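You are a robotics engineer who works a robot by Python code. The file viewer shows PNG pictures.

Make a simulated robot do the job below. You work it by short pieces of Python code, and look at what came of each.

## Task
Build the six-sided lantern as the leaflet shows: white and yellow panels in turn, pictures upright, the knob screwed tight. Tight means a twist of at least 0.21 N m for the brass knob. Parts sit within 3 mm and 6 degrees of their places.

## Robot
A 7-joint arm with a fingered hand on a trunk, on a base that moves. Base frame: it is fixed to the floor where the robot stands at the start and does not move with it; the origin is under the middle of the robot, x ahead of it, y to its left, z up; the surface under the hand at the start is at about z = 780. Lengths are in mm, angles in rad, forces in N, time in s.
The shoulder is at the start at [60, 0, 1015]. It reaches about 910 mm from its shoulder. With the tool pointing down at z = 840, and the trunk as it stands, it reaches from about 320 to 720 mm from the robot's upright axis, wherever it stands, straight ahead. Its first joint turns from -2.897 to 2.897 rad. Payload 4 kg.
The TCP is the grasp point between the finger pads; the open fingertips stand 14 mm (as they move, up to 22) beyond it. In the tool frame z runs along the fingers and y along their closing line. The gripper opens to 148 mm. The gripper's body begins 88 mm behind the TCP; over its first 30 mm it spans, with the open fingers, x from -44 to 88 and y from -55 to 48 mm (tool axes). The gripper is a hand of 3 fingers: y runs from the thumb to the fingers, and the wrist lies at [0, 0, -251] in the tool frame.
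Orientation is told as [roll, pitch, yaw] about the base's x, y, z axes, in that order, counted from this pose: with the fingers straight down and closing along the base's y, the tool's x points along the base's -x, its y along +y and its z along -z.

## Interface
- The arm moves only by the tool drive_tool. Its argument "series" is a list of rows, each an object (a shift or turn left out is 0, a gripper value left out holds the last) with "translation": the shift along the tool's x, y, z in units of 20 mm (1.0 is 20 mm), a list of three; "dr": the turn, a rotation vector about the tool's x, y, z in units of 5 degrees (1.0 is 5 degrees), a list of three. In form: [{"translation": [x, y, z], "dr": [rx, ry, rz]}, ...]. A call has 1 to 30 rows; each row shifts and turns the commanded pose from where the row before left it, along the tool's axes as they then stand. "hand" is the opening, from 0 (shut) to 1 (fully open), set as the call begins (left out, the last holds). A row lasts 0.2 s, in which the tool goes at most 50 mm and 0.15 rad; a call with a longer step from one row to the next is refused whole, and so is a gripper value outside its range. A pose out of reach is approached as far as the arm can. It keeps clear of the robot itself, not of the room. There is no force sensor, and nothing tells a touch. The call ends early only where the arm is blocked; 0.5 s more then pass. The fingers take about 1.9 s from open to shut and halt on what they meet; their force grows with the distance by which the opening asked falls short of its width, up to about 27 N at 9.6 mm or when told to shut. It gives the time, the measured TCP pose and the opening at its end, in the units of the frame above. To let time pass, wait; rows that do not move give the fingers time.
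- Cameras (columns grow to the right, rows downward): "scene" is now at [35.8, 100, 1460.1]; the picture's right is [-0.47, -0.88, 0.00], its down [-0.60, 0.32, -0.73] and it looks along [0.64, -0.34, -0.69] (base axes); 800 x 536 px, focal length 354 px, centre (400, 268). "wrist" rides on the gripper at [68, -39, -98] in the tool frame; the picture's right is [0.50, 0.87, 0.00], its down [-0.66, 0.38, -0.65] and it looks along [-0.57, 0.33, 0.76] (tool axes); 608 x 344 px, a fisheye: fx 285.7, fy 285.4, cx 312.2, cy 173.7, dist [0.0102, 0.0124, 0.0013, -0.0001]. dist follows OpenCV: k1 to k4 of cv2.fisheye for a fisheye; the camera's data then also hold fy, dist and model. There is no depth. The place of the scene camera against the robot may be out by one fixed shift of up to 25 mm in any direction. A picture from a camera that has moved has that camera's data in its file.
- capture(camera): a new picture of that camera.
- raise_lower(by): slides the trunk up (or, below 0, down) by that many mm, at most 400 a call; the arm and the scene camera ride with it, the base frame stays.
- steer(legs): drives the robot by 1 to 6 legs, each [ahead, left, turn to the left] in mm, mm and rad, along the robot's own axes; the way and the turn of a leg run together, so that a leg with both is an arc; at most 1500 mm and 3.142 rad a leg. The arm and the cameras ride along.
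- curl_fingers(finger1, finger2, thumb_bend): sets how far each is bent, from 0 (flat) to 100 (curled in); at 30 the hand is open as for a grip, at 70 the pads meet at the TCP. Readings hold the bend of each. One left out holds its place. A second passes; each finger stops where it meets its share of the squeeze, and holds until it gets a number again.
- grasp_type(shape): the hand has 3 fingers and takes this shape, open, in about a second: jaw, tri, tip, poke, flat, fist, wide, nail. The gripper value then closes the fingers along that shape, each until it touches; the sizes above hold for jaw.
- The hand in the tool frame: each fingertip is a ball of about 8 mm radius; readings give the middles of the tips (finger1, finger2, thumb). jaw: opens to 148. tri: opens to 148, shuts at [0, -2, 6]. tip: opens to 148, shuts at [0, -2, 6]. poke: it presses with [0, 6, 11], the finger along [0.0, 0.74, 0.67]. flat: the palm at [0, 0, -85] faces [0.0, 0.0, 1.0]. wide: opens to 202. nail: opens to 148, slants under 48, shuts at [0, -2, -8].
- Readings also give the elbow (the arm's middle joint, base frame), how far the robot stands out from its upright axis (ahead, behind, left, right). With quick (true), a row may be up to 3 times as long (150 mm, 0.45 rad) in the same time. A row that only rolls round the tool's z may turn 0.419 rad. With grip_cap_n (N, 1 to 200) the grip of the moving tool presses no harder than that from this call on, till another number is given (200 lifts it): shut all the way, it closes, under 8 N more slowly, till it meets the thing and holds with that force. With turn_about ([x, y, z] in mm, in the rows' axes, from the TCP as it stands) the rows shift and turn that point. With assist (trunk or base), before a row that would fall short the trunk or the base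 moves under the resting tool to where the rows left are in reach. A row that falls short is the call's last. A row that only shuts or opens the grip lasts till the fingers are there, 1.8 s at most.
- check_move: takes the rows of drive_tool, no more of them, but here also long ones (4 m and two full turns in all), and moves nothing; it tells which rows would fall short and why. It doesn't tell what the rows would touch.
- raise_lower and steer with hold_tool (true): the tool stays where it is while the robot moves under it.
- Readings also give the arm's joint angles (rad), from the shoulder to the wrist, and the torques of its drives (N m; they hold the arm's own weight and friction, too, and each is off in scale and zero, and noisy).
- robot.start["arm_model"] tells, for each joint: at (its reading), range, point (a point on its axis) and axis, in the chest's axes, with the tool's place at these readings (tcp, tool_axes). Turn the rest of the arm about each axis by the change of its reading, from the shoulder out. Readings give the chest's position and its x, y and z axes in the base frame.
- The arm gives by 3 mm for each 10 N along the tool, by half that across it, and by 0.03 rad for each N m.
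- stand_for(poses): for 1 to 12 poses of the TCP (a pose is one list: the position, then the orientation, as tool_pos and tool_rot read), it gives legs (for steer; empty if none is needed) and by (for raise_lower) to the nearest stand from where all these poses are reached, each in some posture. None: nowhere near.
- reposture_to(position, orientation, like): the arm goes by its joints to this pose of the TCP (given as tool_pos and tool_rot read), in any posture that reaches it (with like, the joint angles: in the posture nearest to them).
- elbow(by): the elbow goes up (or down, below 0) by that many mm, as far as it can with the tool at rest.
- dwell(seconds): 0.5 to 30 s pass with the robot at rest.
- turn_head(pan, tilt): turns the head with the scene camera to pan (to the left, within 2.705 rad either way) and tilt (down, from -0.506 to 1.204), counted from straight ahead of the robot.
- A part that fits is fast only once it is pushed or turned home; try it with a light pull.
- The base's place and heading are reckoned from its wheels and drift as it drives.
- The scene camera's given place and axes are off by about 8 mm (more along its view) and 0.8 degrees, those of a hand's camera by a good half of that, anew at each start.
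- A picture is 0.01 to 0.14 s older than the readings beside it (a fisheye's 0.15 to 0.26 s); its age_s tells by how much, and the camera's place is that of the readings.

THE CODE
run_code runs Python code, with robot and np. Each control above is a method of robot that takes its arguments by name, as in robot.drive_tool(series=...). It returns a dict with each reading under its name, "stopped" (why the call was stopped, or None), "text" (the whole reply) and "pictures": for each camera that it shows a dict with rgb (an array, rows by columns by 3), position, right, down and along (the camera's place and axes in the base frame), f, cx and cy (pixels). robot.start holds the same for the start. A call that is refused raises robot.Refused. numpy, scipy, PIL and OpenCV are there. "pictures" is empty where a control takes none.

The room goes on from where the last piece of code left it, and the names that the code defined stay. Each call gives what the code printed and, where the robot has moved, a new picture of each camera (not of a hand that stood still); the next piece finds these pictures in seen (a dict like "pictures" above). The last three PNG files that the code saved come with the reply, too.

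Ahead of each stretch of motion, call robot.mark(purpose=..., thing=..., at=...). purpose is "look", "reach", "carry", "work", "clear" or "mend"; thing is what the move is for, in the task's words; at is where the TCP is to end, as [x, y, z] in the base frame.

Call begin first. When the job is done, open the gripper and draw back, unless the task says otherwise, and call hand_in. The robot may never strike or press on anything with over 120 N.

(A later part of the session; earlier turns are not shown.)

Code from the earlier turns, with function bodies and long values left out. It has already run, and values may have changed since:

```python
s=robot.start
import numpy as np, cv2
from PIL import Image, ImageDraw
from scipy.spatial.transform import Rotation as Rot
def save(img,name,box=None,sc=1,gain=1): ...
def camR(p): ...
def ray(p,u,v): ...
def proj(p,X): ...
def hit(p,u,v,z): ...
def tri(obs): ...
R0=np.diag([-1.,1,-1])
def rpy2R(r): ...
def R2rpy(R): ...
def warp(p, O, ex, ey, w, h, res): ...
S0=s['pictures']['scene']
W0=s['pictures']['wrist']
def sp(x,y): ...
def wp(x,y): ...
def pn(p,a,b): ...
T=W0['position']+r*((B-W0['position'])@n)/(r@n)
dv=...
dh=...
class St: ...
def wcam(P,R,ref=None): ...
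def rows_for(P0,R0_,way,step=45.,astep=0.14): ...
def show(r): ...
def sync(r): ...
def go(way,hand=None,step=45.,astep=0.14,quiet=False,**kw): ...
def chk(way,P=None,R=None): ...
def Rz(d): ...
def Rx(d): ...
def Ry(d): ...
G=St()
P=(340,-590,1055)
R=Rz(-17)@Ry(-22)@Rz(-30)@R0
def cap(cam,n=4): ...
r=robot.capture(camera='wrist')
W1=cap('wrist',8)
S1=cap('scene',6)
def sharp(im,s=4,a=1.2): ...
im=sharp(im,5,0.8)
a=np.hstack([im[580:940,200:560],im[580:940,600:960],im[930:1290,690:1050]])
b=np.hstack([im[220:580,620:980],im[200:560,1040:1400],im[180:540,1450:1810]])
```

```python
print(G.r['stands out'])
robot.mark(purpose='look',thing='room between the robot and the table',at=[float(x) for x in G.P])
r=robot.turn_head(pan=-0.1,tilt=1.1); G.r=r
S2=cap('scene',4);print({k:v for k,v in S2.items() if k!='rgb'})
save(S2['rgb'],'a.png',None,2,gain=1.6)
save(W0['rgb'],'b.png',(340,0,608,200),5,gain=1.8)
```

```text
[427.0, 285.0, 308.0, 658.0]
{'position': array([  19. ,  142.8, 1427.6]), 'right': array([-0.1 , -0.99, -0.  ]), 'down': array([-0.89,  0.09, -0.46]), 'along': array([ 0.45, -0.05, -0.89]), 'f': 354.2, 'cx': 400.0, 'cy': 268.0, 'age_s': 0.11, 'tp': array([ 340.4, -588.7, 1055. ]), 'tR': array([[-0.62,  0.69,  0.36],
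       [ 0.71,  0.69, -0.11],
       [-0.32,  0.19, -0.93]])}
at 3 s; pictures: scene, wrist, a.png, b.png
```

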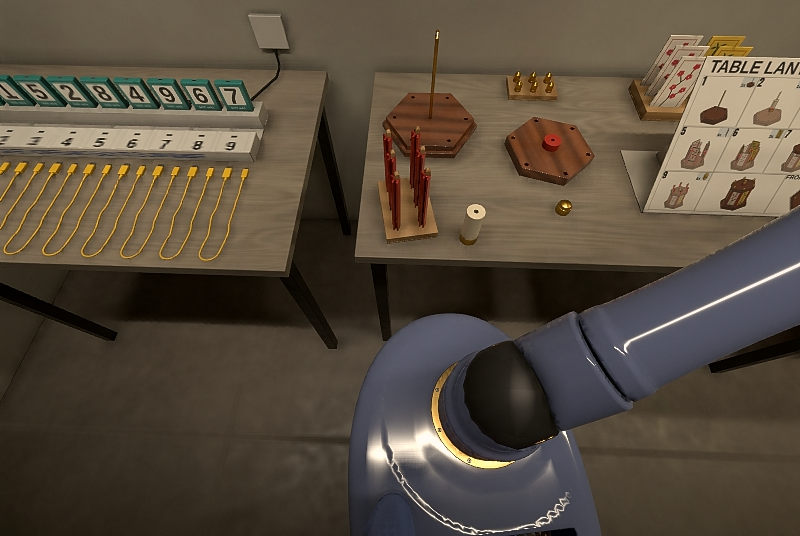

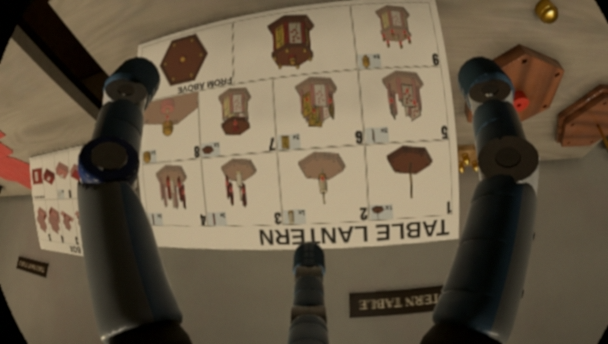

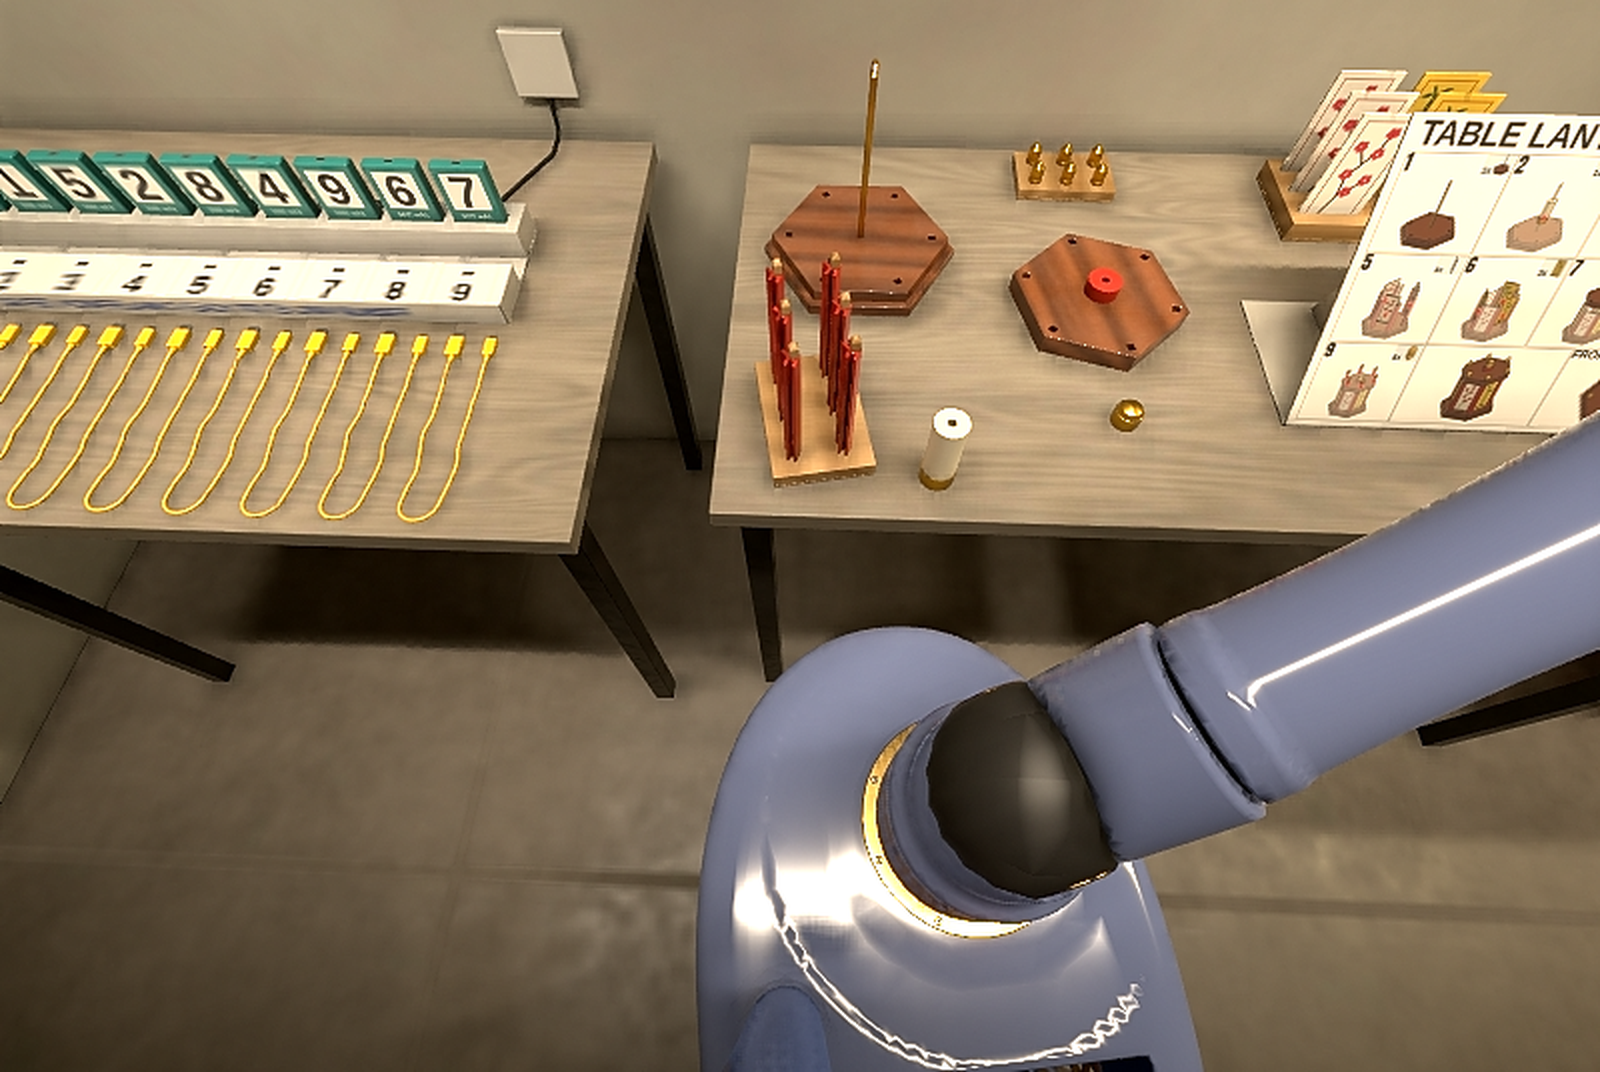

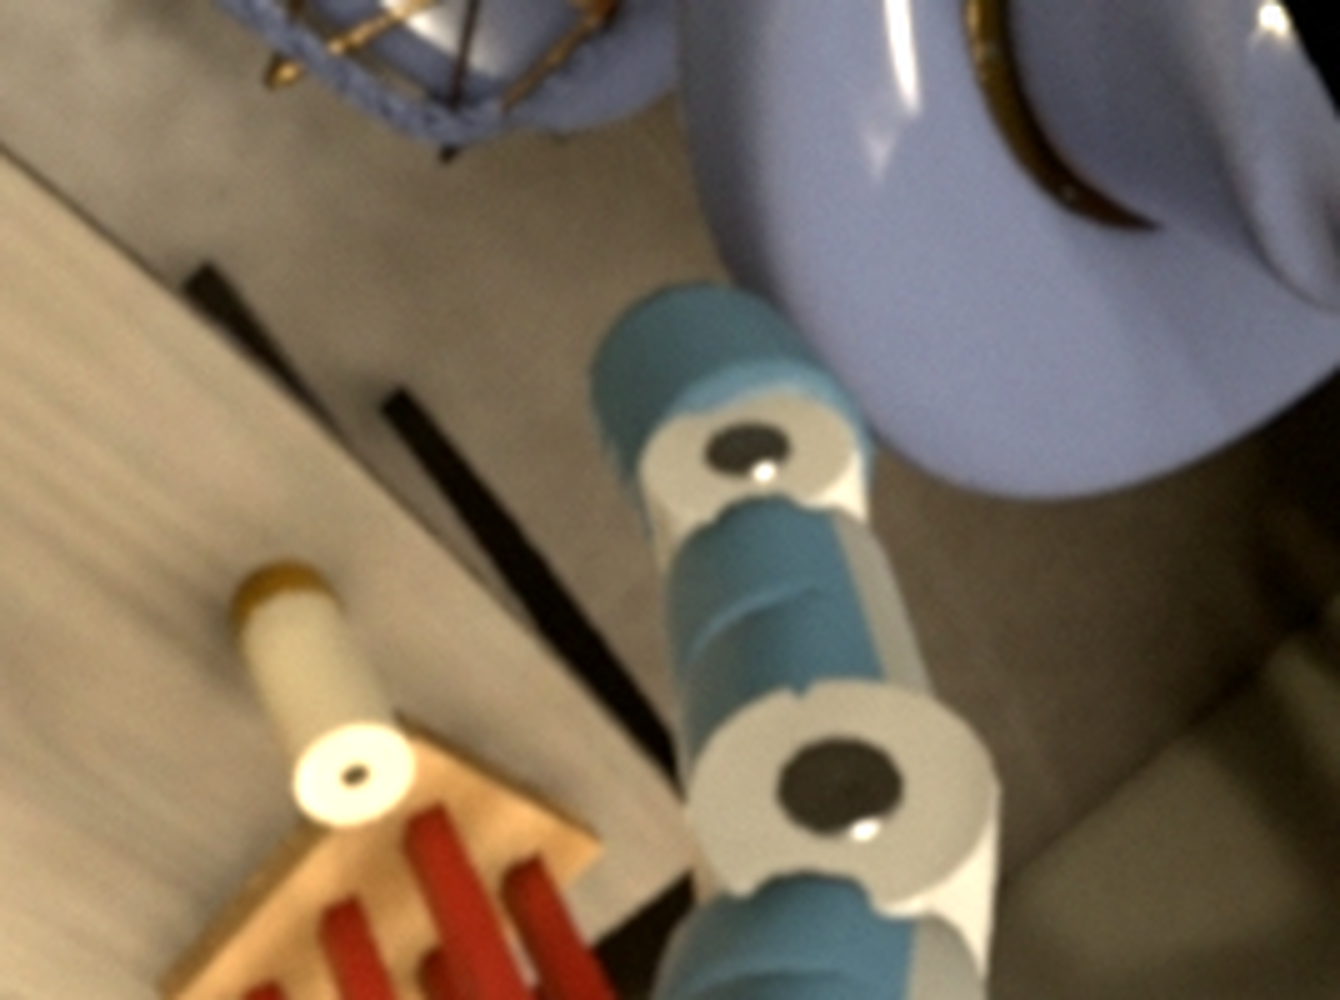

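```python
W2=cap('wrist',6)
def s2(x,y): return (x/2-0.5,y/2-0.5)
for n,a,z in [('leg',(771,680),0),('legL',(665,697),0),('legR',(1430,744),0),('legback',(694,468),0),('wall',(650,440),0),('c1',(710,514),770),('c2',(1400,535),770),('c3',(752,145),770),('cL',(578,543),770),('nose',(900,626),800),('nose',(900,626),700),('nose',(900,626),600),('ring',(864,815),853),('side',(697,930),800)]:
    print(n,hit(S2,*s2(*a),z))
print(tri([(S2,*s2(710,514)),(S0,*sp(92,1195)),(W0,340+690/5-.5,862/5-.5)]))
print('candle',tri([(S2,*s2(952,423)),(S0,*sp(542,833)),(W0,*wp(1027,387))]))
print('rodtop',tri([(S2,*s2(875,62)),(S0,*sp(215,260))]), 'rodbot',hit(S2,*s2(862,235),795))
print('leaf corner',tri([(S2,*s2(1286,424)),(W0,*wp(420,62)),(S1,450+455/7-.5,140+1115/7-.5),]))
print('leaf top',tri([(S2,*s2(1412,112)),(W0,*wp(112,520)),(S1,450+372/7-.5,140+280/7-.5),(W2,458,240)]))
print('knob',tri([(W0,*wp(655,213)),(W2,546,11)]))
# nose outline from both cameras at trial heights
sn=[(697,930),(705,830),(730,740),(780,675),(840,637),(900,626),(960,640),(1020,675)]
wn=[(680,10),(685,150),(720,270),(880,435),(960,482),(1040,498),(1150,480),(1250,435),(1335,372)]
for z in (860,800,740,680):
    print(z,[hit(S2,*s2(*a),z)[:2].round(0).tolist() for a in sn]);print('   ',[hit(W0,340+a[0]/5,a[1]/5,z)[:2].round(0).tolist() for a in wn])
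```

```text
leg [423.38 163.82   0.  ]
legL [410.07 380.67   0.  ]
legR [  164.67 -1116.68    -0.  ]
legback [954.33 304.33   0.  ]
wall [1045.81  408.25    0.  ]
c1 [390.39 202.2  770.  ]
c2 [ 292.68 -513.4   770.  ]
c3 [997.32 115.33 770.  ]
cL [369.8  339.99 770.  ]
nose [235.85  27.85 800.  ]
nose [270.4    9.54 700.  ]
nose [304.95  -8.78 600.  ]
ring [ 70.7   89.57 853.  ]
side [  5.89 225.22 800.  ]
(array([403.85, 205.49, 753.01]), [array([-0.9, -1.5]), array([-0.1, -1.6]), array([ 1. , -2.5])])
candle (array([417.33, -47.03, 858.39]), [array([0.2, 0.6]), array([0.2, 0.3]), array([-0.3,  1.2])])
rodtop (array([791.97, -13.67, 990.62]), [array([-0.1,  0.2]), array([ 0. , -0.2])]) rodbot [765.51 -11.4  795.  ]
leaf corner (array([ 448.77, -467.32,  753.8 ]), [array([0.3, 1. ]), array([0.2, 2. ]), array([ 0.6, -0.1])])
leaf top (array([ 593.26, -476.1 , 1036.69]), [array([ 5. , -2.6]), array([5.3, 1.1]), array([ 0.6, -1.3]), array([-0.3, -4.1])])
knob (array([ 457.66, -284.27,  790.54]), [array([ 0.3, -0.5]), array([-0. ,  0.6])])
860 [[7.0, 217.0], [72.0, 209.0], [135.0, 187.0], [183.0, 143.0], [211.0, 91.0], [215.0, 39.0], [198.0, -9.0], [163.0, -52.0]]
    [[191.0, -125.0], [217.0, -100.0], [233.0, -69.0], [232.0, 13.0], [222.0, 52.0], [204.0, 85.0], [167.0, 121.0], [125.0, 146.0], [82.0, 160.0]]
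800 [[6.0, 225.0], [77.0, 216.0], [148.0, 192.0], [201.0, 144.0], [231.0, 85.0], [236.0, 28.0], [217.0, -25.0], [179.0, -72.0]]
    [[176.0, -93.0], [206.0, -63.0], [226.0, -26.0], [224.0, 70.0], [213.0, 116.0], [191.0, 154.0], [148.0, 197.0], [98.0, 227.0], [48.0, 243.0]]
740 [[5.0, 233.0], [83.0, 223.0], [160.0, 196.0], [218.0, 144.0], [251.0, 79.0], [257.0, 17.0], [236.0, -41.0], [194.0, -93.0]]
    [[162.0, -61.0], [196.0, -27.0], [219.0, 16.0], [217.0, 127.0], [203.0, 179.0], [179.0, 224.0], [129.0, 273.0], [72.0, 308.0], [13.0, 327.0]]
680 [[3.0, 241.0], [88.0, 230.0], [172.0, 201.0], [235.0, 144.0], [271.0, 74.0], [277.0, 6.0], [255.0, -57.0], [209.0, -114.0]]
    [[147.0, -29.0], [186.0, 10.0], [212.0, 58.0], [210.0, 184.0], [194.0, 243.0], [166.0, 294.0], [110.0, 349.0], [45.0, 389.0], [-21.0, 410.0]]
at 3 s; pictures: none, as the robot has not moved
```

```python
for poses in ([[860,0,930,0,0,0],[860,-60,1080,0,0,0]],[[770,-12,1100,0,0,0]],[[860,0,930,0,0,0],[860,-60,1080,0,0,0],[450,130,920,0,0,0]],[[820,-700,1080,0,0,0],[760,-620,920,0,0,0]]):
    try:
        r=robot.stand_for(poses=poses);print(r['text'])
    except Exception as e: print('E',e)
am=s['arm_model'];pt=np.array(am['point'])
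print(np.linalg.norm(pt[3]-pt[1]),np.linalg.norm(pt[5]-pt[3]))
```

```text
legs: [[375.0, -300.0, 0.0]]
by: 100.0
legs: [[375.0, -300.0, 0.0]]
by: 100.0
legs: [[375.0, -300.0, 0.0]]
by: 100.0
legs: [[375.0, -300.0, 0.0]]
by: 100.0
338.55265469347603 325.44302112658676
at 3 s; pictures: scene, wrist
```

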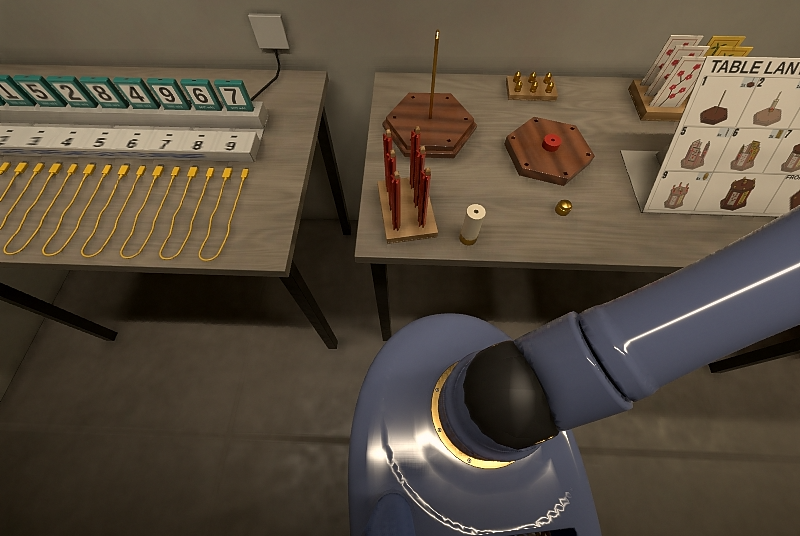

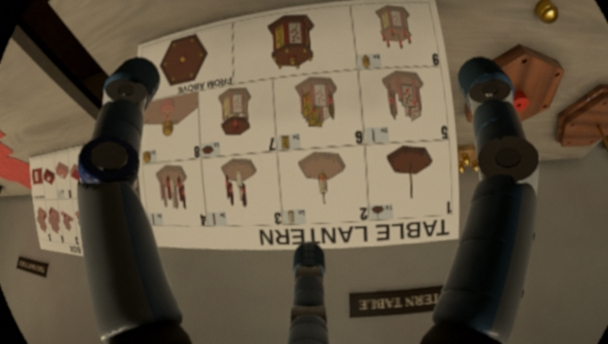

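```python
Rp=np.array([[0,0,-1.],[1,0,0],[0,1,0]]).T  # x down?, y=+x, z=+y
Rp=np.array([np.cross([1,0,0],[0,1,0]),[1,0,0],[0,1,0.]]).T
print(np.linalg.det(Rp))
for z in (850,750,650):
    way=[((480,-100,z),Rp)]+[((x,0,z),Rp) for x in range(460,140,-20)]
    print(z,chk(way)[:700])
```

```text
1.0
850 would fall short: row 12, 13, 14, 15, 16, 17 (row 12: the arm would meet the robot's body; short by 12.0 mm and 0.0 rad; the last pose is in reach with the trunk moved by -250.0 mm; with assist the robot looks for a place from which the rows are in reach)
fingertips at the last pose, as now bent (base frame): [[202.0, 6.0, 920.0], [202.0, 6.0, 778.0], [79.0, 6.0, 849.0]]
750 would fall short: row 14, 15, 16, 17 (row 14: the arm would meet the robot's body; short by 16.0 mm and 0.0 rad; the last pose is in reach with the trunk moved by 100.0 mm; with assist the robot looks for a place from which the rows are in reach)
fingertips at the last pose, as now bent (base frame): [[202.0, 6.0, 820.0], [202.0, 6.0, 678.0], [79.0, 6.0, 749.0]]
650 every row is in reach
fingertips at the last pose, as now bent (base frame): [[202.0, 6.0, 720.0], [202.0, 6.0, 578.0], [79.0, 6.0, 649.0]]
at 3 s; pictures: scene, wrist
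```

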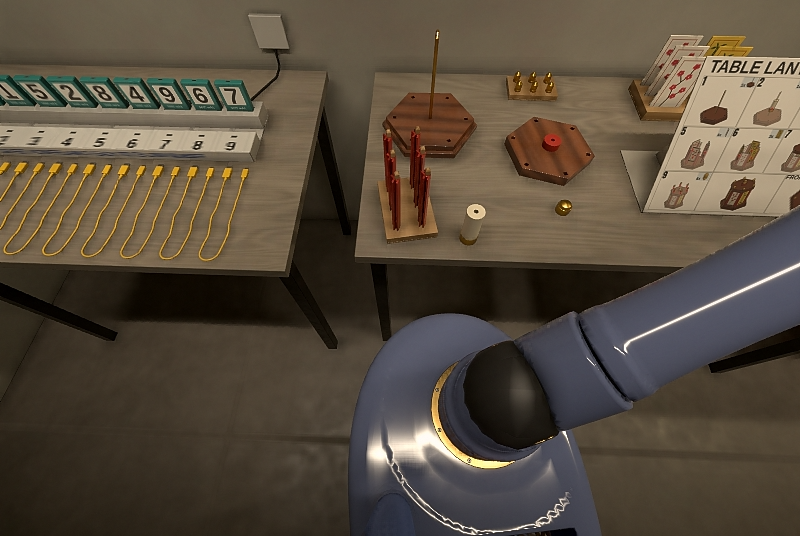

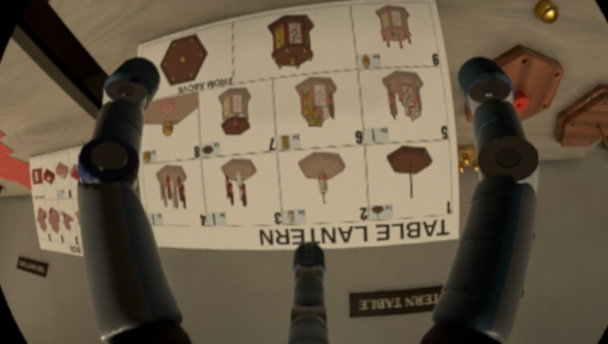

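```python
import re
def probe(z,R,y=0):
    xs=list(range(330,-110,-15))[:28]
    way=[((480,-100,z),R)]+[((x,y,z),R) for x in xs]
    t=chk(way)
    m=re.search(r'\(row (\d+): ([^;]*); short by ([\d.]+)',t)
    if not m: return 'free'
    i=int(m.group(1))-2
    return (xs[i]+float(m.group(3)) if i>=0 else None,m.group(2))
Rq=np.array([np.cross([0,0,-1],[0,1,0]),[0,0,-1],[0,1,0.]]).T   # thumb up
for z in (900,850,800,770,740,710,680,650,620,590,560,520):
    print(z,probe(z,Rp),probe(z,Rq))
```

```text
900 (222.0, "the arm would meet the robot's body") (None, 'joint 6 at its end (1 is at the shoulder)')
850 (273.0, "the arm would meet the robot's body") (None, 'joint 6 at its end (1 is at the shoulder)')
800 (273.0, "the arm would meet the robot's body") (None, 'joint 6 at its end (1 is at the shoulder)')
770 (273.0, "the arm would meet the robot's body") (None, 'joint 6 at its end (1 is at the shoulder)')
740 (236.0, "the arm would meet the robot's body") (None, 'joint 6 at its end (1 is at the shoulder)')
710 (236.0, "the arm would meet the robot's body") (None, 'joint 6 at its end (1 is at the shoulder)')
680 (225.0, "the arm would meet the robot's body") (None, 'joint 6 at its end (1 is at the shoulder)')
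650 (-17.0, "the arm would meet the robot's body") (646.0, 'joint 6 at its end (1 is at the shoulder)')
620 (None, 'joint 2, 6 at its end (1 is at the shoulder)') (644.0, 'joint 6 at its end (1 is at the shoulder)')
590 (None, 'joint 6 at its end (1 is at the shoulder)') (647.0, 'joint 6 at its end (1 is at the shoulder)')
560 (None, 'joint 6 at its end (1 is at the shoulder)') (649.0, 'joint 6 at its end (1 is at the shoulder)')
520 (None, 'joint 6 at its end (1 is at the shoulder)') (662.0, 'joint 6 at its end (1 is at the shoulder)')
at 3 s; pictures: scene, wrist
```

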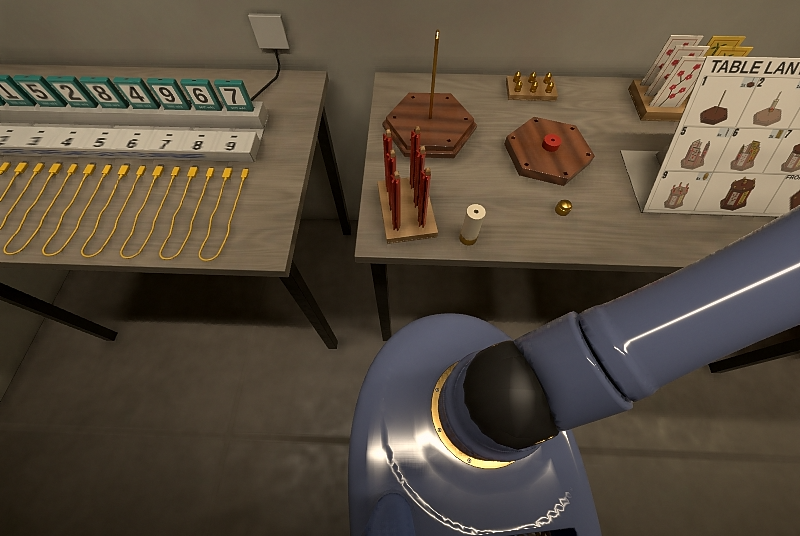

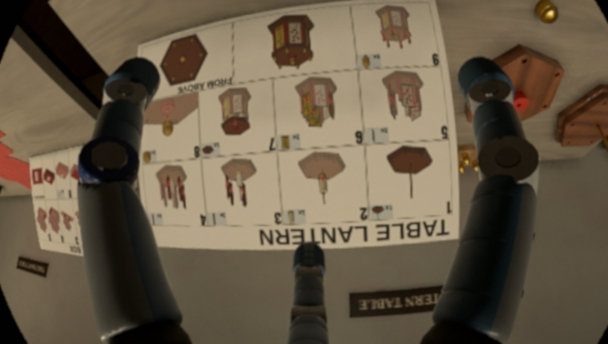

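```python
for y in (50,100,150):
    for z in (650,635):
        print(y,z,probe(z,Rp,y))
# right flank of the plate: tool pointing down, approach from the right
def probe2(x,z):
    ys=list(range(-400,20,15))[:28]
    way=[((x,y,z),Rz(-90)@R0) for y in ys]
    t=chk(way);m=re.search(r'\(row (\d+): ([^;]*); short by ([\d.]+)',t)
    return (ys[int(m.group(1))-1]-float(m.group(3)),m.group(2)) if m else 'free'
for x in (0,100,150,200,250): print(x,probe2(x,790))
print([hit(S2,*s2(*a),800)[:2].round(0).tolist() for a in [(1130,865),(1170,960),(1200,1060)]])
```

```text
50 650 (-17.0, "the arm would meet the robot's body")
50 635 (-17.0, "the arm would meet the robot's body")
100 650 (-19.0, "the arm would meet the robot's body")
100 635 (-19.0, "the arm would meet the robot's body")
150 650 (-41.0, "the arm would meet the robot's body")
150 635 (-41.0, "the arm would meet the robot's body")
0 (-250.0, 'joint 4 at its end (1 is at the shoulder)')
100 (-254.0, 'joint 4 at its end (1 is at the shoulder)')
150 (-241.0, 'joint 4 at its end (1 is at the shoulder)')
200 (-214.0, 'joint 4 at its end (1 is at the shoulder)')
250 (-172.0, 'joint 4 at its end (1 is at the shoulder)')
[[17.0, -123.0], [-50.0, -133.0], [-113.0, -133.0]]
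at 3 s; pictures: scene, wrist
```

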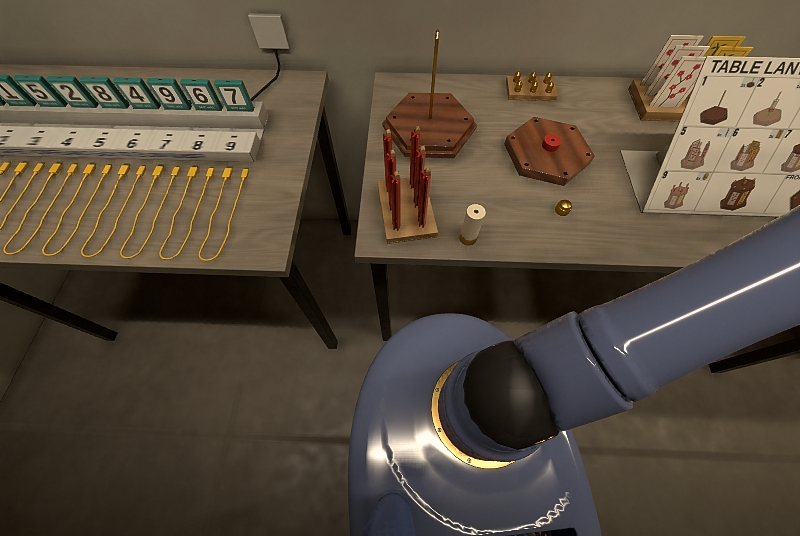

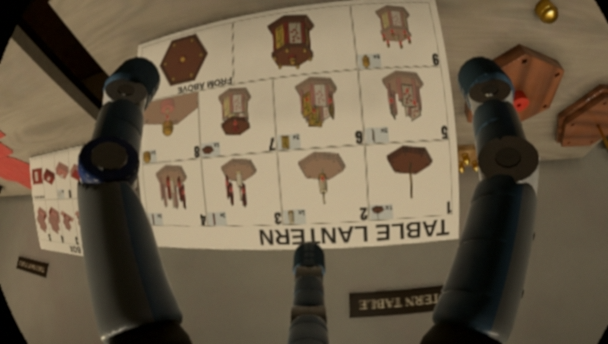

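```python
P=(415,-50,945);R=R0.copy()
print(chk([(P,R)]))
robot.mark(purpose='reach',thing='candle',at=[417,-47,860])
r=go([((385,-300,1020),Rz(-20)@Ry(-5)@R0),(P,R)],hand=0.46)
W3=cap('wrist');S3=cap('scene')
save(W3['rgb'],'a.png',None,2.6,gain=1.3)
```

```text
every row is in reach
fingertips at the last pose, as now bent (base frame): [[345.0, -9.0, 939.0], [487.0, -9.0, 939.0], [416.0, -132.0, 939.0]]
t 6.5 pos [414.5, -49.2, 942.3] rot [-0.2 -0.2  0. ] w 68.1 stop None
  q [0.796, 0.133, 0.707, 2.072, -0.108, 0.97, -1.602] tau [0.15, -7.34, 0.47, -5.39, 0.02, 0.0, -0.05] elbow [127.6, -36.7, 1344.5]
  tips [[36.0, 21.5, 6.1], [-36.0, 21.0, 6.0], [0.5, -41.6, 5.9]] bend [52.0, 52.0, 51.0] base [0.7, 0.3, -0.001] chest [2.0, -0.7, 1015.3]
  err [-0.5  0.8 -2.7] [-0.23 -0.17 -0.  ]
at 6 s; pictures: scene, wrist, a.png
```

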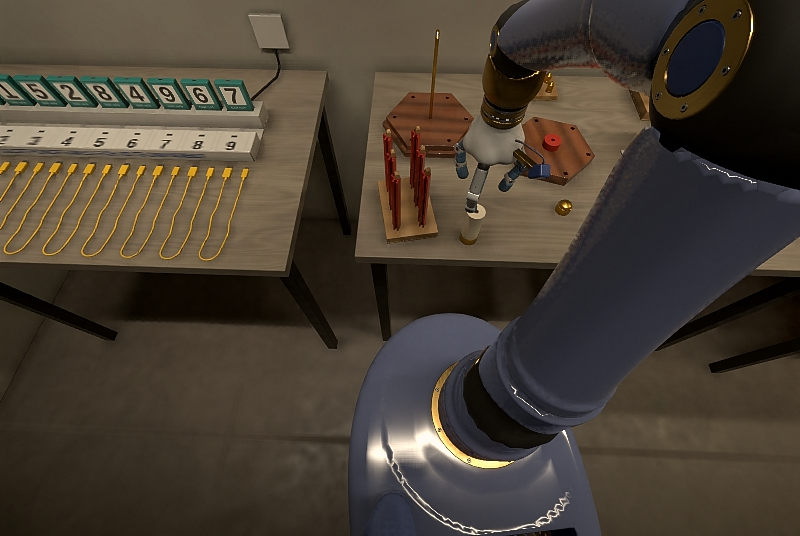

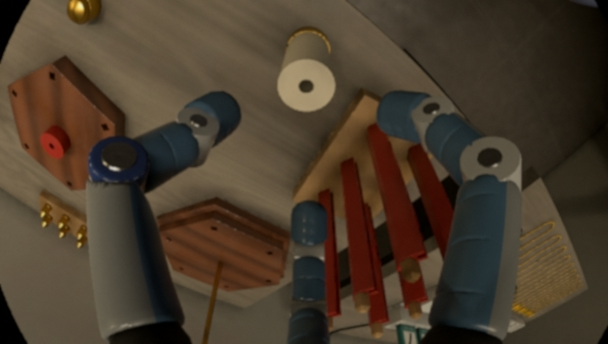

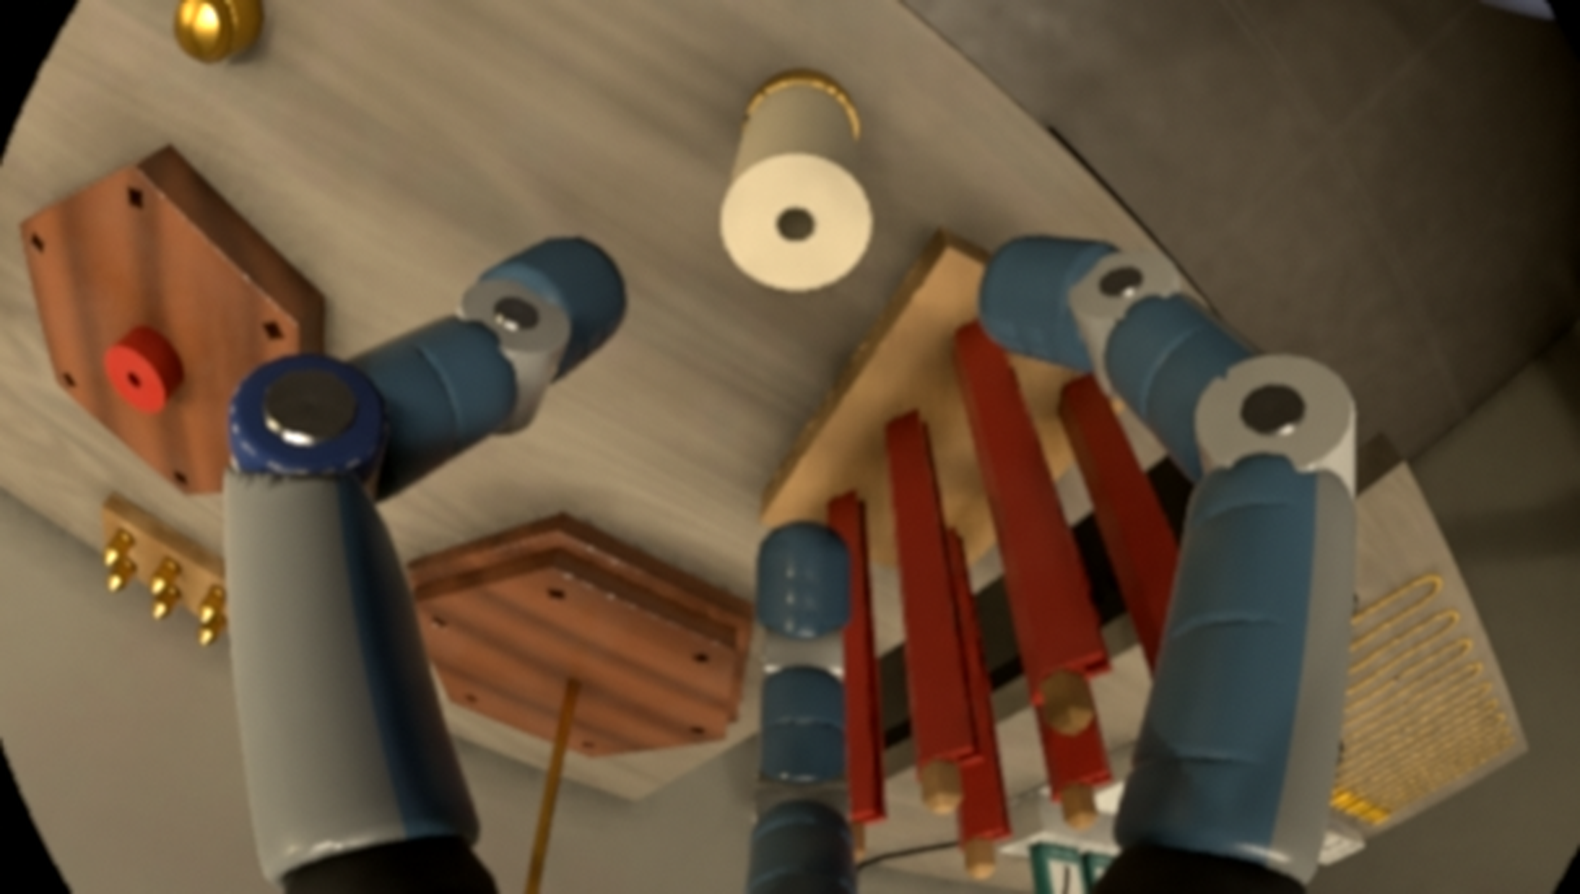

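```python
from scipy.optimize import least_squares
def gray(p): return np.asarray(p['rgb'],np.float32).mean(2)
def blob(p,u,v,rad=4,dark=True,ch=0):
    g=np.asarray(p['rgb'],np.float32)[:,:,ch]
    for it in range(4):
        yy,xx=np.mgrid[int(round(v))-rad-2:int(round(v))+rad+3,int(round(u))-rad-2:int(round(u))+rad+3]
        ok=(yy>=0)&(xx>=0)&(yy<g.shape[0])&(xx<g.shape[1]);yy=yy[ok];xx=xx[ok]
        d=np.hypot(xx-u,yy-v);val=g[yy,xx]
        bg=np.median(val[(d>rad-1)&(d<rad+1)])
        w=(bg-val) if dark else (val-bg)
        w=np.where(d<=rad,w,0);w=np.clip(w-0.3*w.max(),0,None)
        u=(w*xx).sum()/w.sum();v=(w*yy).sum()/w.sum()
    return float(u),float(v)
W0['tp']=np.array(s['tool_pos']);W0['tR']=rpy2R(s['tool_rot'])
def w3(x,y): return (x/2.6-0.5,y/2.6-0.5)
V={'W0':W0,'W2':W2,'W3':W3,'S1':S1,'S2':S2}
OB=[]
def add(v,n,uv,rad=None):
    if rad: uv=blob(V[v],*uv,rad)
    OB.append((v,n,uv[0],uv[1]))
# lid holes L0 (nearest, 563,-309) counter-clockwise seen from above
for n,a,b,c,d in [('L0',(810,585),(566,311),(135,197),(1131,347)),('L1',(857,502),(447,327),(38,242),(1175,309)),('L2',(777,432),(433,420),(69,380),(1145,256)),('L3',(653,438),(517,488),(180,477),(1071,240)),('L4',(596,514),(622,481),None,(1026,275)),('L5',(672,594),(655,398),(273,330),(1053,329)),
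  ('hub',(728,488),(531,426),(134,379),(1103,278)),('cand',(542,833),(1027,387),(795,223),(952,423)),
  ('B0',(370,588),(800,554),(556,594),(898,281)),('B1',(409,494),(704,579),(438,622),(932,237)),('B2',(323,441),(698,634),(470,698),(896,195)),('B3',(195,470),None,(587,745),(826,194)),('B4',(140,557),(856,648),(697,730),(789,235)),('B5',None,(879,592),(701,657),None)]:
    if a: add('S1',n,sp(*a),3)
    if b: add('W0',n,wp(*b),4)
    if c: add('W3',n,w3(*c),9 if n=='cand' else 4)
    if d: add('S2',n,s2(*d),3)
add('S1','rod',sp(215,262));add('S2','rod',s2(875,63))
def corr(p,x):
    q=dict(p);M=camR(p)
    if p.get('model')=='fisheye':
        q['position']=p['position']+M@x[0:3];M2=M@Rot.from_rotvec(np.radians(x[3:6])).as_matrix()
    else:
        q['position']=p['position']+x[6:9];M2=M@Rot.from_rotvec(np.radians(x[9:12])).as_matrix()
    q['right'],q['down'],q['along']=M2.T
    return q
def jit(q,d):
    q=dict(q);q['position']=q['position']+d[:3];M=Rot.from_rotvec(np.radians(d[3:])).as_matrix()@camR(q);q['right'],q['down'],q['along']=M.T;return q
def ba(OB,V,pp=(0.5,0.08),off=0.0):
    names=sorted({o[1] for o in OB});vs=sorted({o[0] for o in OB})
    X0=np.array([tri([(V[v],a,b) for v,n,a,b in OB if n==m])[0] for m in names])
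    pri=np.array([3,3,4,.4,.4,.4,15,15,15,.7,.7,.7])
    def f(z,full=False):
        x=z[:12];J=z[12:12+6*len(vs)].reshape(-1,6);X=z[12+6*len(vs):].reshape(-1,3)
        C={v:jit(corr(V[v],x),J[i]) for i,v in enumerate(vs)}
        e=np.array([proj(C[v],X[names.index(n)])-np.array([a,b])-off for v,n,a,b in OB])
        if full: return x,J,dict(zip(names,X)),e,C
        return np.r_[e.ravel()/0.3,x/pri,(J/np.array([pp[0]]*3+[pp[1]]*3)).ravel()]
    o=least_squares(f,np.r_[np.zeros(12+6*len(vs)),X0.ravel()],loss='soft_l1')
    return f(o.x,True)
x,J,X,e,C=ba(OB,V)
print(x);print(J);print(np.abs(e).mean(0),np.abs(e).max())
for k,v in X.items(): print(k,v)
for pre in 'LB':
    A=np.array([X[pre+str(i)] for i in range(6)]);c=A.mean(0);print(pre,c,np.linalg.norm((A-c)[:,:2],axis=1),np.degrees(np.arctan2((A-c)[:,1],(A-c)[:,0])))
```

```text
[ 0.19  0.23  0.06 -0.07  0.13  0.07 -1.85 -7.88 -2.95  0.44  0.39  0.18]
[[ 0.17  0.03 -0.02 -0.02 -0.01  0.04]
 [-0.17 -0.04  0.01 -0.    0.01 -0.05]
 [-0.02 -0.06 -0.09 -0.01  0.05 -0.04]
 [ 0.03  0.07  0.09  0.02 -0.05  0.04]]
[0.07 0.1 ] 0.5522888844873819
B0 [666.42 -55.67 811.22]
B1 [ 737.58 -111.05  809.94]
B2 [820.33 -77.75 810.83]
B3 [834.14  10.97 809.34]
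B4 [764.77  66.47 809.78]
B5 [676.91  32.09 811.91]
L0 [ 542.51 -306.89  803.85]
L1 [ 594.9  -380.62  803.73]
L2 [ 684.4  -371.84  803.72]
L3 [ 721.72 -290.21  802.88]
L4 [ 668.92 -216.56  802.91]
L5 [ 580.34 -226.11  802.85]
cand [409.95 -56.35 872.11]
hub [ 631.92 -298.31  821.92]
rod [ 764.22  -23.8  1008.51]
L [ 632.13 -298.71  803.32] [90.   89.98 89.89 89.99 90.01 89.17] [-174.78 -114.44  -54.45    5.41   65.88  125.51]
B [750.03 -22.49 810.5 ] [89.95 89.43 89.43 90.52 90.18 91.24] [-158.35  -98.    -38.17   21.69   80.59  143.26]
at 6 s; pictures: none, as the robot has not moved
```

```python
CX=x.copy()
r=go([((410.3,-56.6,905),R0),((410.3,-56.6,872),R0,18)])
W4=cap('wrist')
c=corr(W4,CX);uv=blob(W4,*proj(c,X['cand']),rad=14);print(uv,proj(c,X['cand']))
print(tri([(C['W0'],*[o[2:] for o in OB if o[:2]==('W0','cand')][0]),(C['W3'],*[o[2:] for o in OB if o[:2]==('W3','cand')][0]),(c,*uv)]))
save(W4['rgb'],'a.png',None,2.6,gain=1.3)
```

```text
t 7.6 pos [410.9, -57.8, 870.3] rot [-0.1 -0.1  0. ] w 68.2 stop None
  q [0.798, 0.284, 0.717, 2.18, -0.274, 0.763, -1.471] tau [0.16, -8.73, 1.41, -4.54, 0.1, -0.08, -0.06] elbow [164.5, -70.7, 1331.0]
  tips [[36.0, 21.5, 6.1], [-36.0, 21.0, 6.0], [0.5, -41.6, 5.9]] bend [52.0, 52.0, 51.0] base [0.7, 0.3, -0.001] chest [1.9, -0.6, 1015.3]
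  err [ 0.6 -1.2 -1.7] [-0.11 -0.06 -0.  ]
(310.83468197531147, 168.73344145481855) [312.92 168.48]
(array([409.59, -57.05, 873.1 ]), [array([0. , 0.2]), array([-0.8, -0.4]), array([1.1, 0. ])])
at 8 s; pictures: scene, wrist, a.png
```

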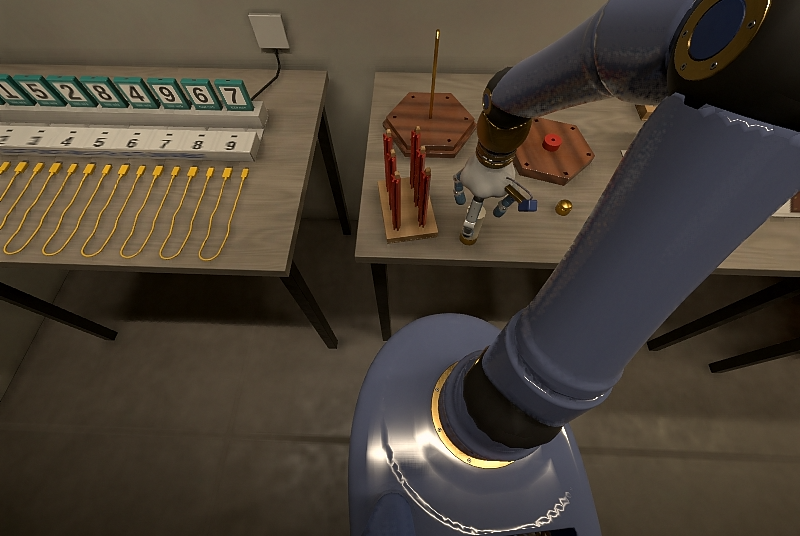

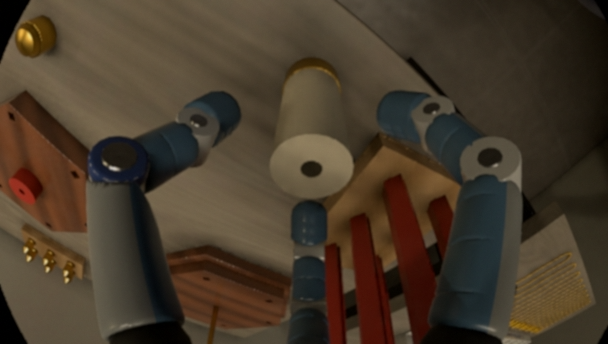

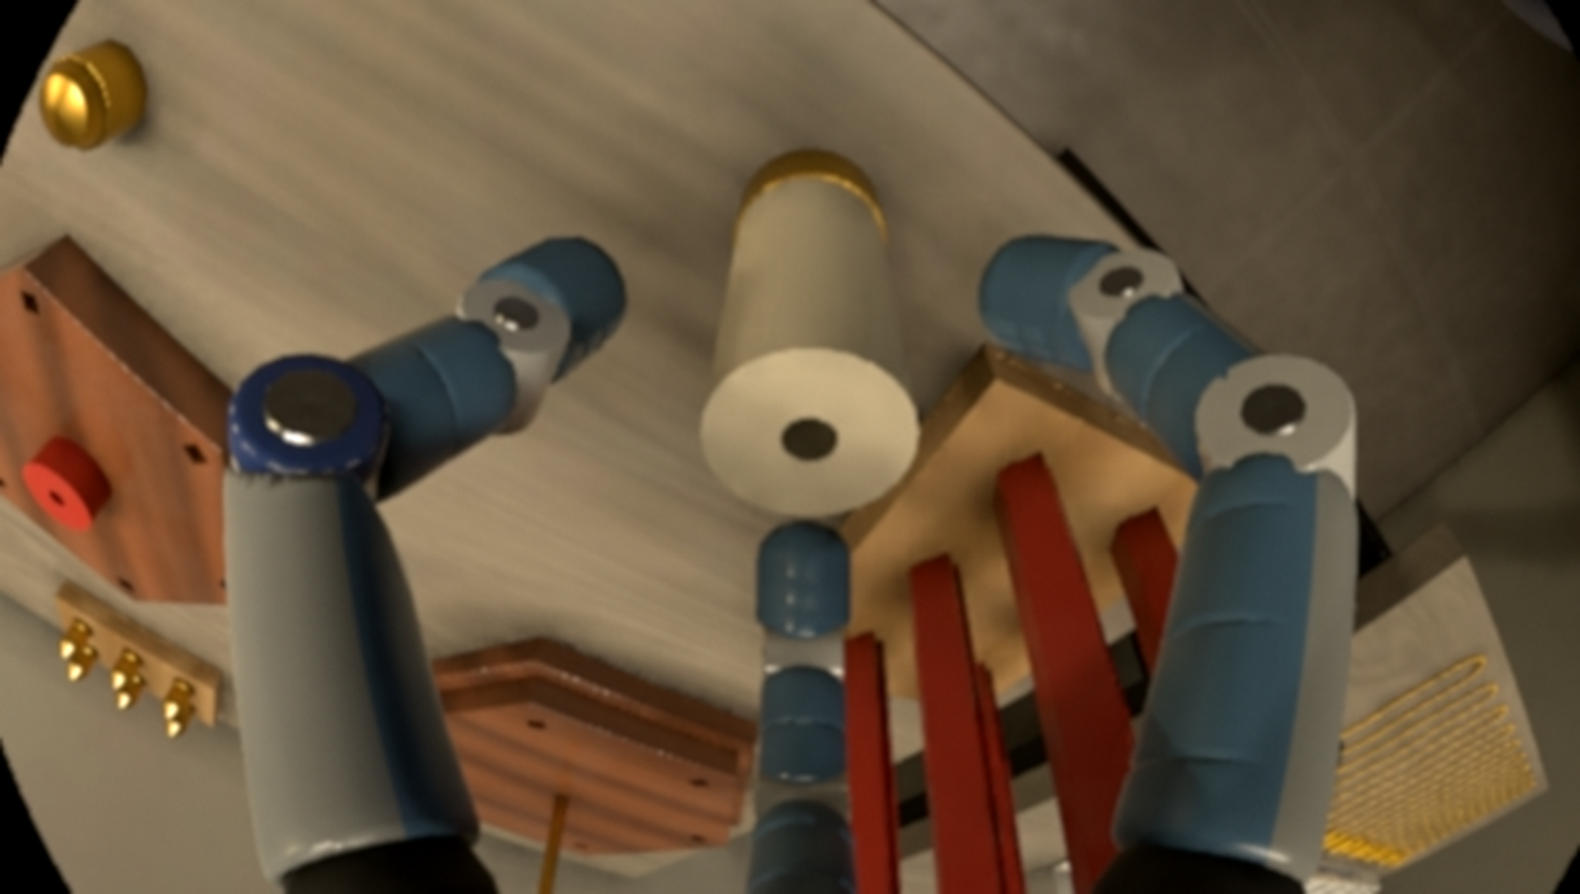

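```python
def grip(h,capn=None,n=1):
    kw={} if capn is None else {'grip_cap_n':capn}
    r=robot.drive_tool(series=[{'translation':[0,0,0],'dr':[0,0,0]}]*n,hand=float(h),**kw);G.r=r;G.log.append(r);show(r);return r
r=grip(0,12)
W5=cap('wrist')
def overlay(p,c,curves,name,box=None,sc=3,gain=1.3):
    im=Image.fromarray(np.clip(p['rgb']*gain,0,255).astype(np.uint8))
    if box is None: box=(0,0,im.width,im.height)
    im=im.crop(box).resize((int((box[2]-box[0])*sc),int((box[3]-box[1])*sc)),Image.BICUBIC);d=ImageDraw.Draw(im)
    for cu in curves:
        col=(0,255,0)
        if isinstance(cu,tuple): cu,col=cu
        uv=(np.atleast_2d(proj(c,np.asarray(cu)))+0.5-np.array(box[:2]))*sc
        if len(uv)==1: d.ellipse([uv[0,0]-2,uv[0,1]-2,uv[0,0]+2,uv[0,1]+2],outline=col)
        else: d.line([tuple(a) for a in uv],fill=col,width=1)
    if name: im.save(name)
    return im
def circ(c,r,n=(0,0,1),N=48):
    n=np.array(n,float);n/=np.linalg.norm(n);a=np.cross(n,[1,0,0] if abs(n[0])<0.9 else [0,1,0]);a/=np.linalg.norm(a);b=np.cross(n,a)
    t=np.linspace(0,2*np.pi,N+1);return np.asarray(c)+r*(np.outer(np.cos(t),a)+np.outer(np.sin(t),b))
def tipc(p,c,r):
    T_=[p['tp']+p['tR']@np.array(t) for t in r['fingertips']]
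    return [circ(t,8,t-c['position']) for t in T_]
c=corr(W5,CX)
overlay(W5,c,tipc(W5,c,r)+[circ([409.8,-56.8,872.5],18),circ([409.8,-56.8,782],18)],'a.png',(180,30,440,260),5)
```

```text
t 9.5 pos [411.1, -58.0, 870.4] rot [-0.1 -0.2  0. ] w 31.9 stop None
  q [0.799, 0.284, 0.717, 2.182, -0.274, 0.761, -1.473] tau [-0.58, -8.23, 1.09, -4.76, -0.02, -0.06, 0.03] elbow [159.1, -72.6, 1329.3]
  tips [[21.4, 12.8, 5.4], [-20.4, 10.8, 4.7], [0.2, -23.0, 5.4]] bend [61.0, 62.0, 61.0] base [0.7, 0.3, -0.001] chest [2.1, -0.7, 1015.2]
at 9 s; pictures: scene, wrist, a.png
```

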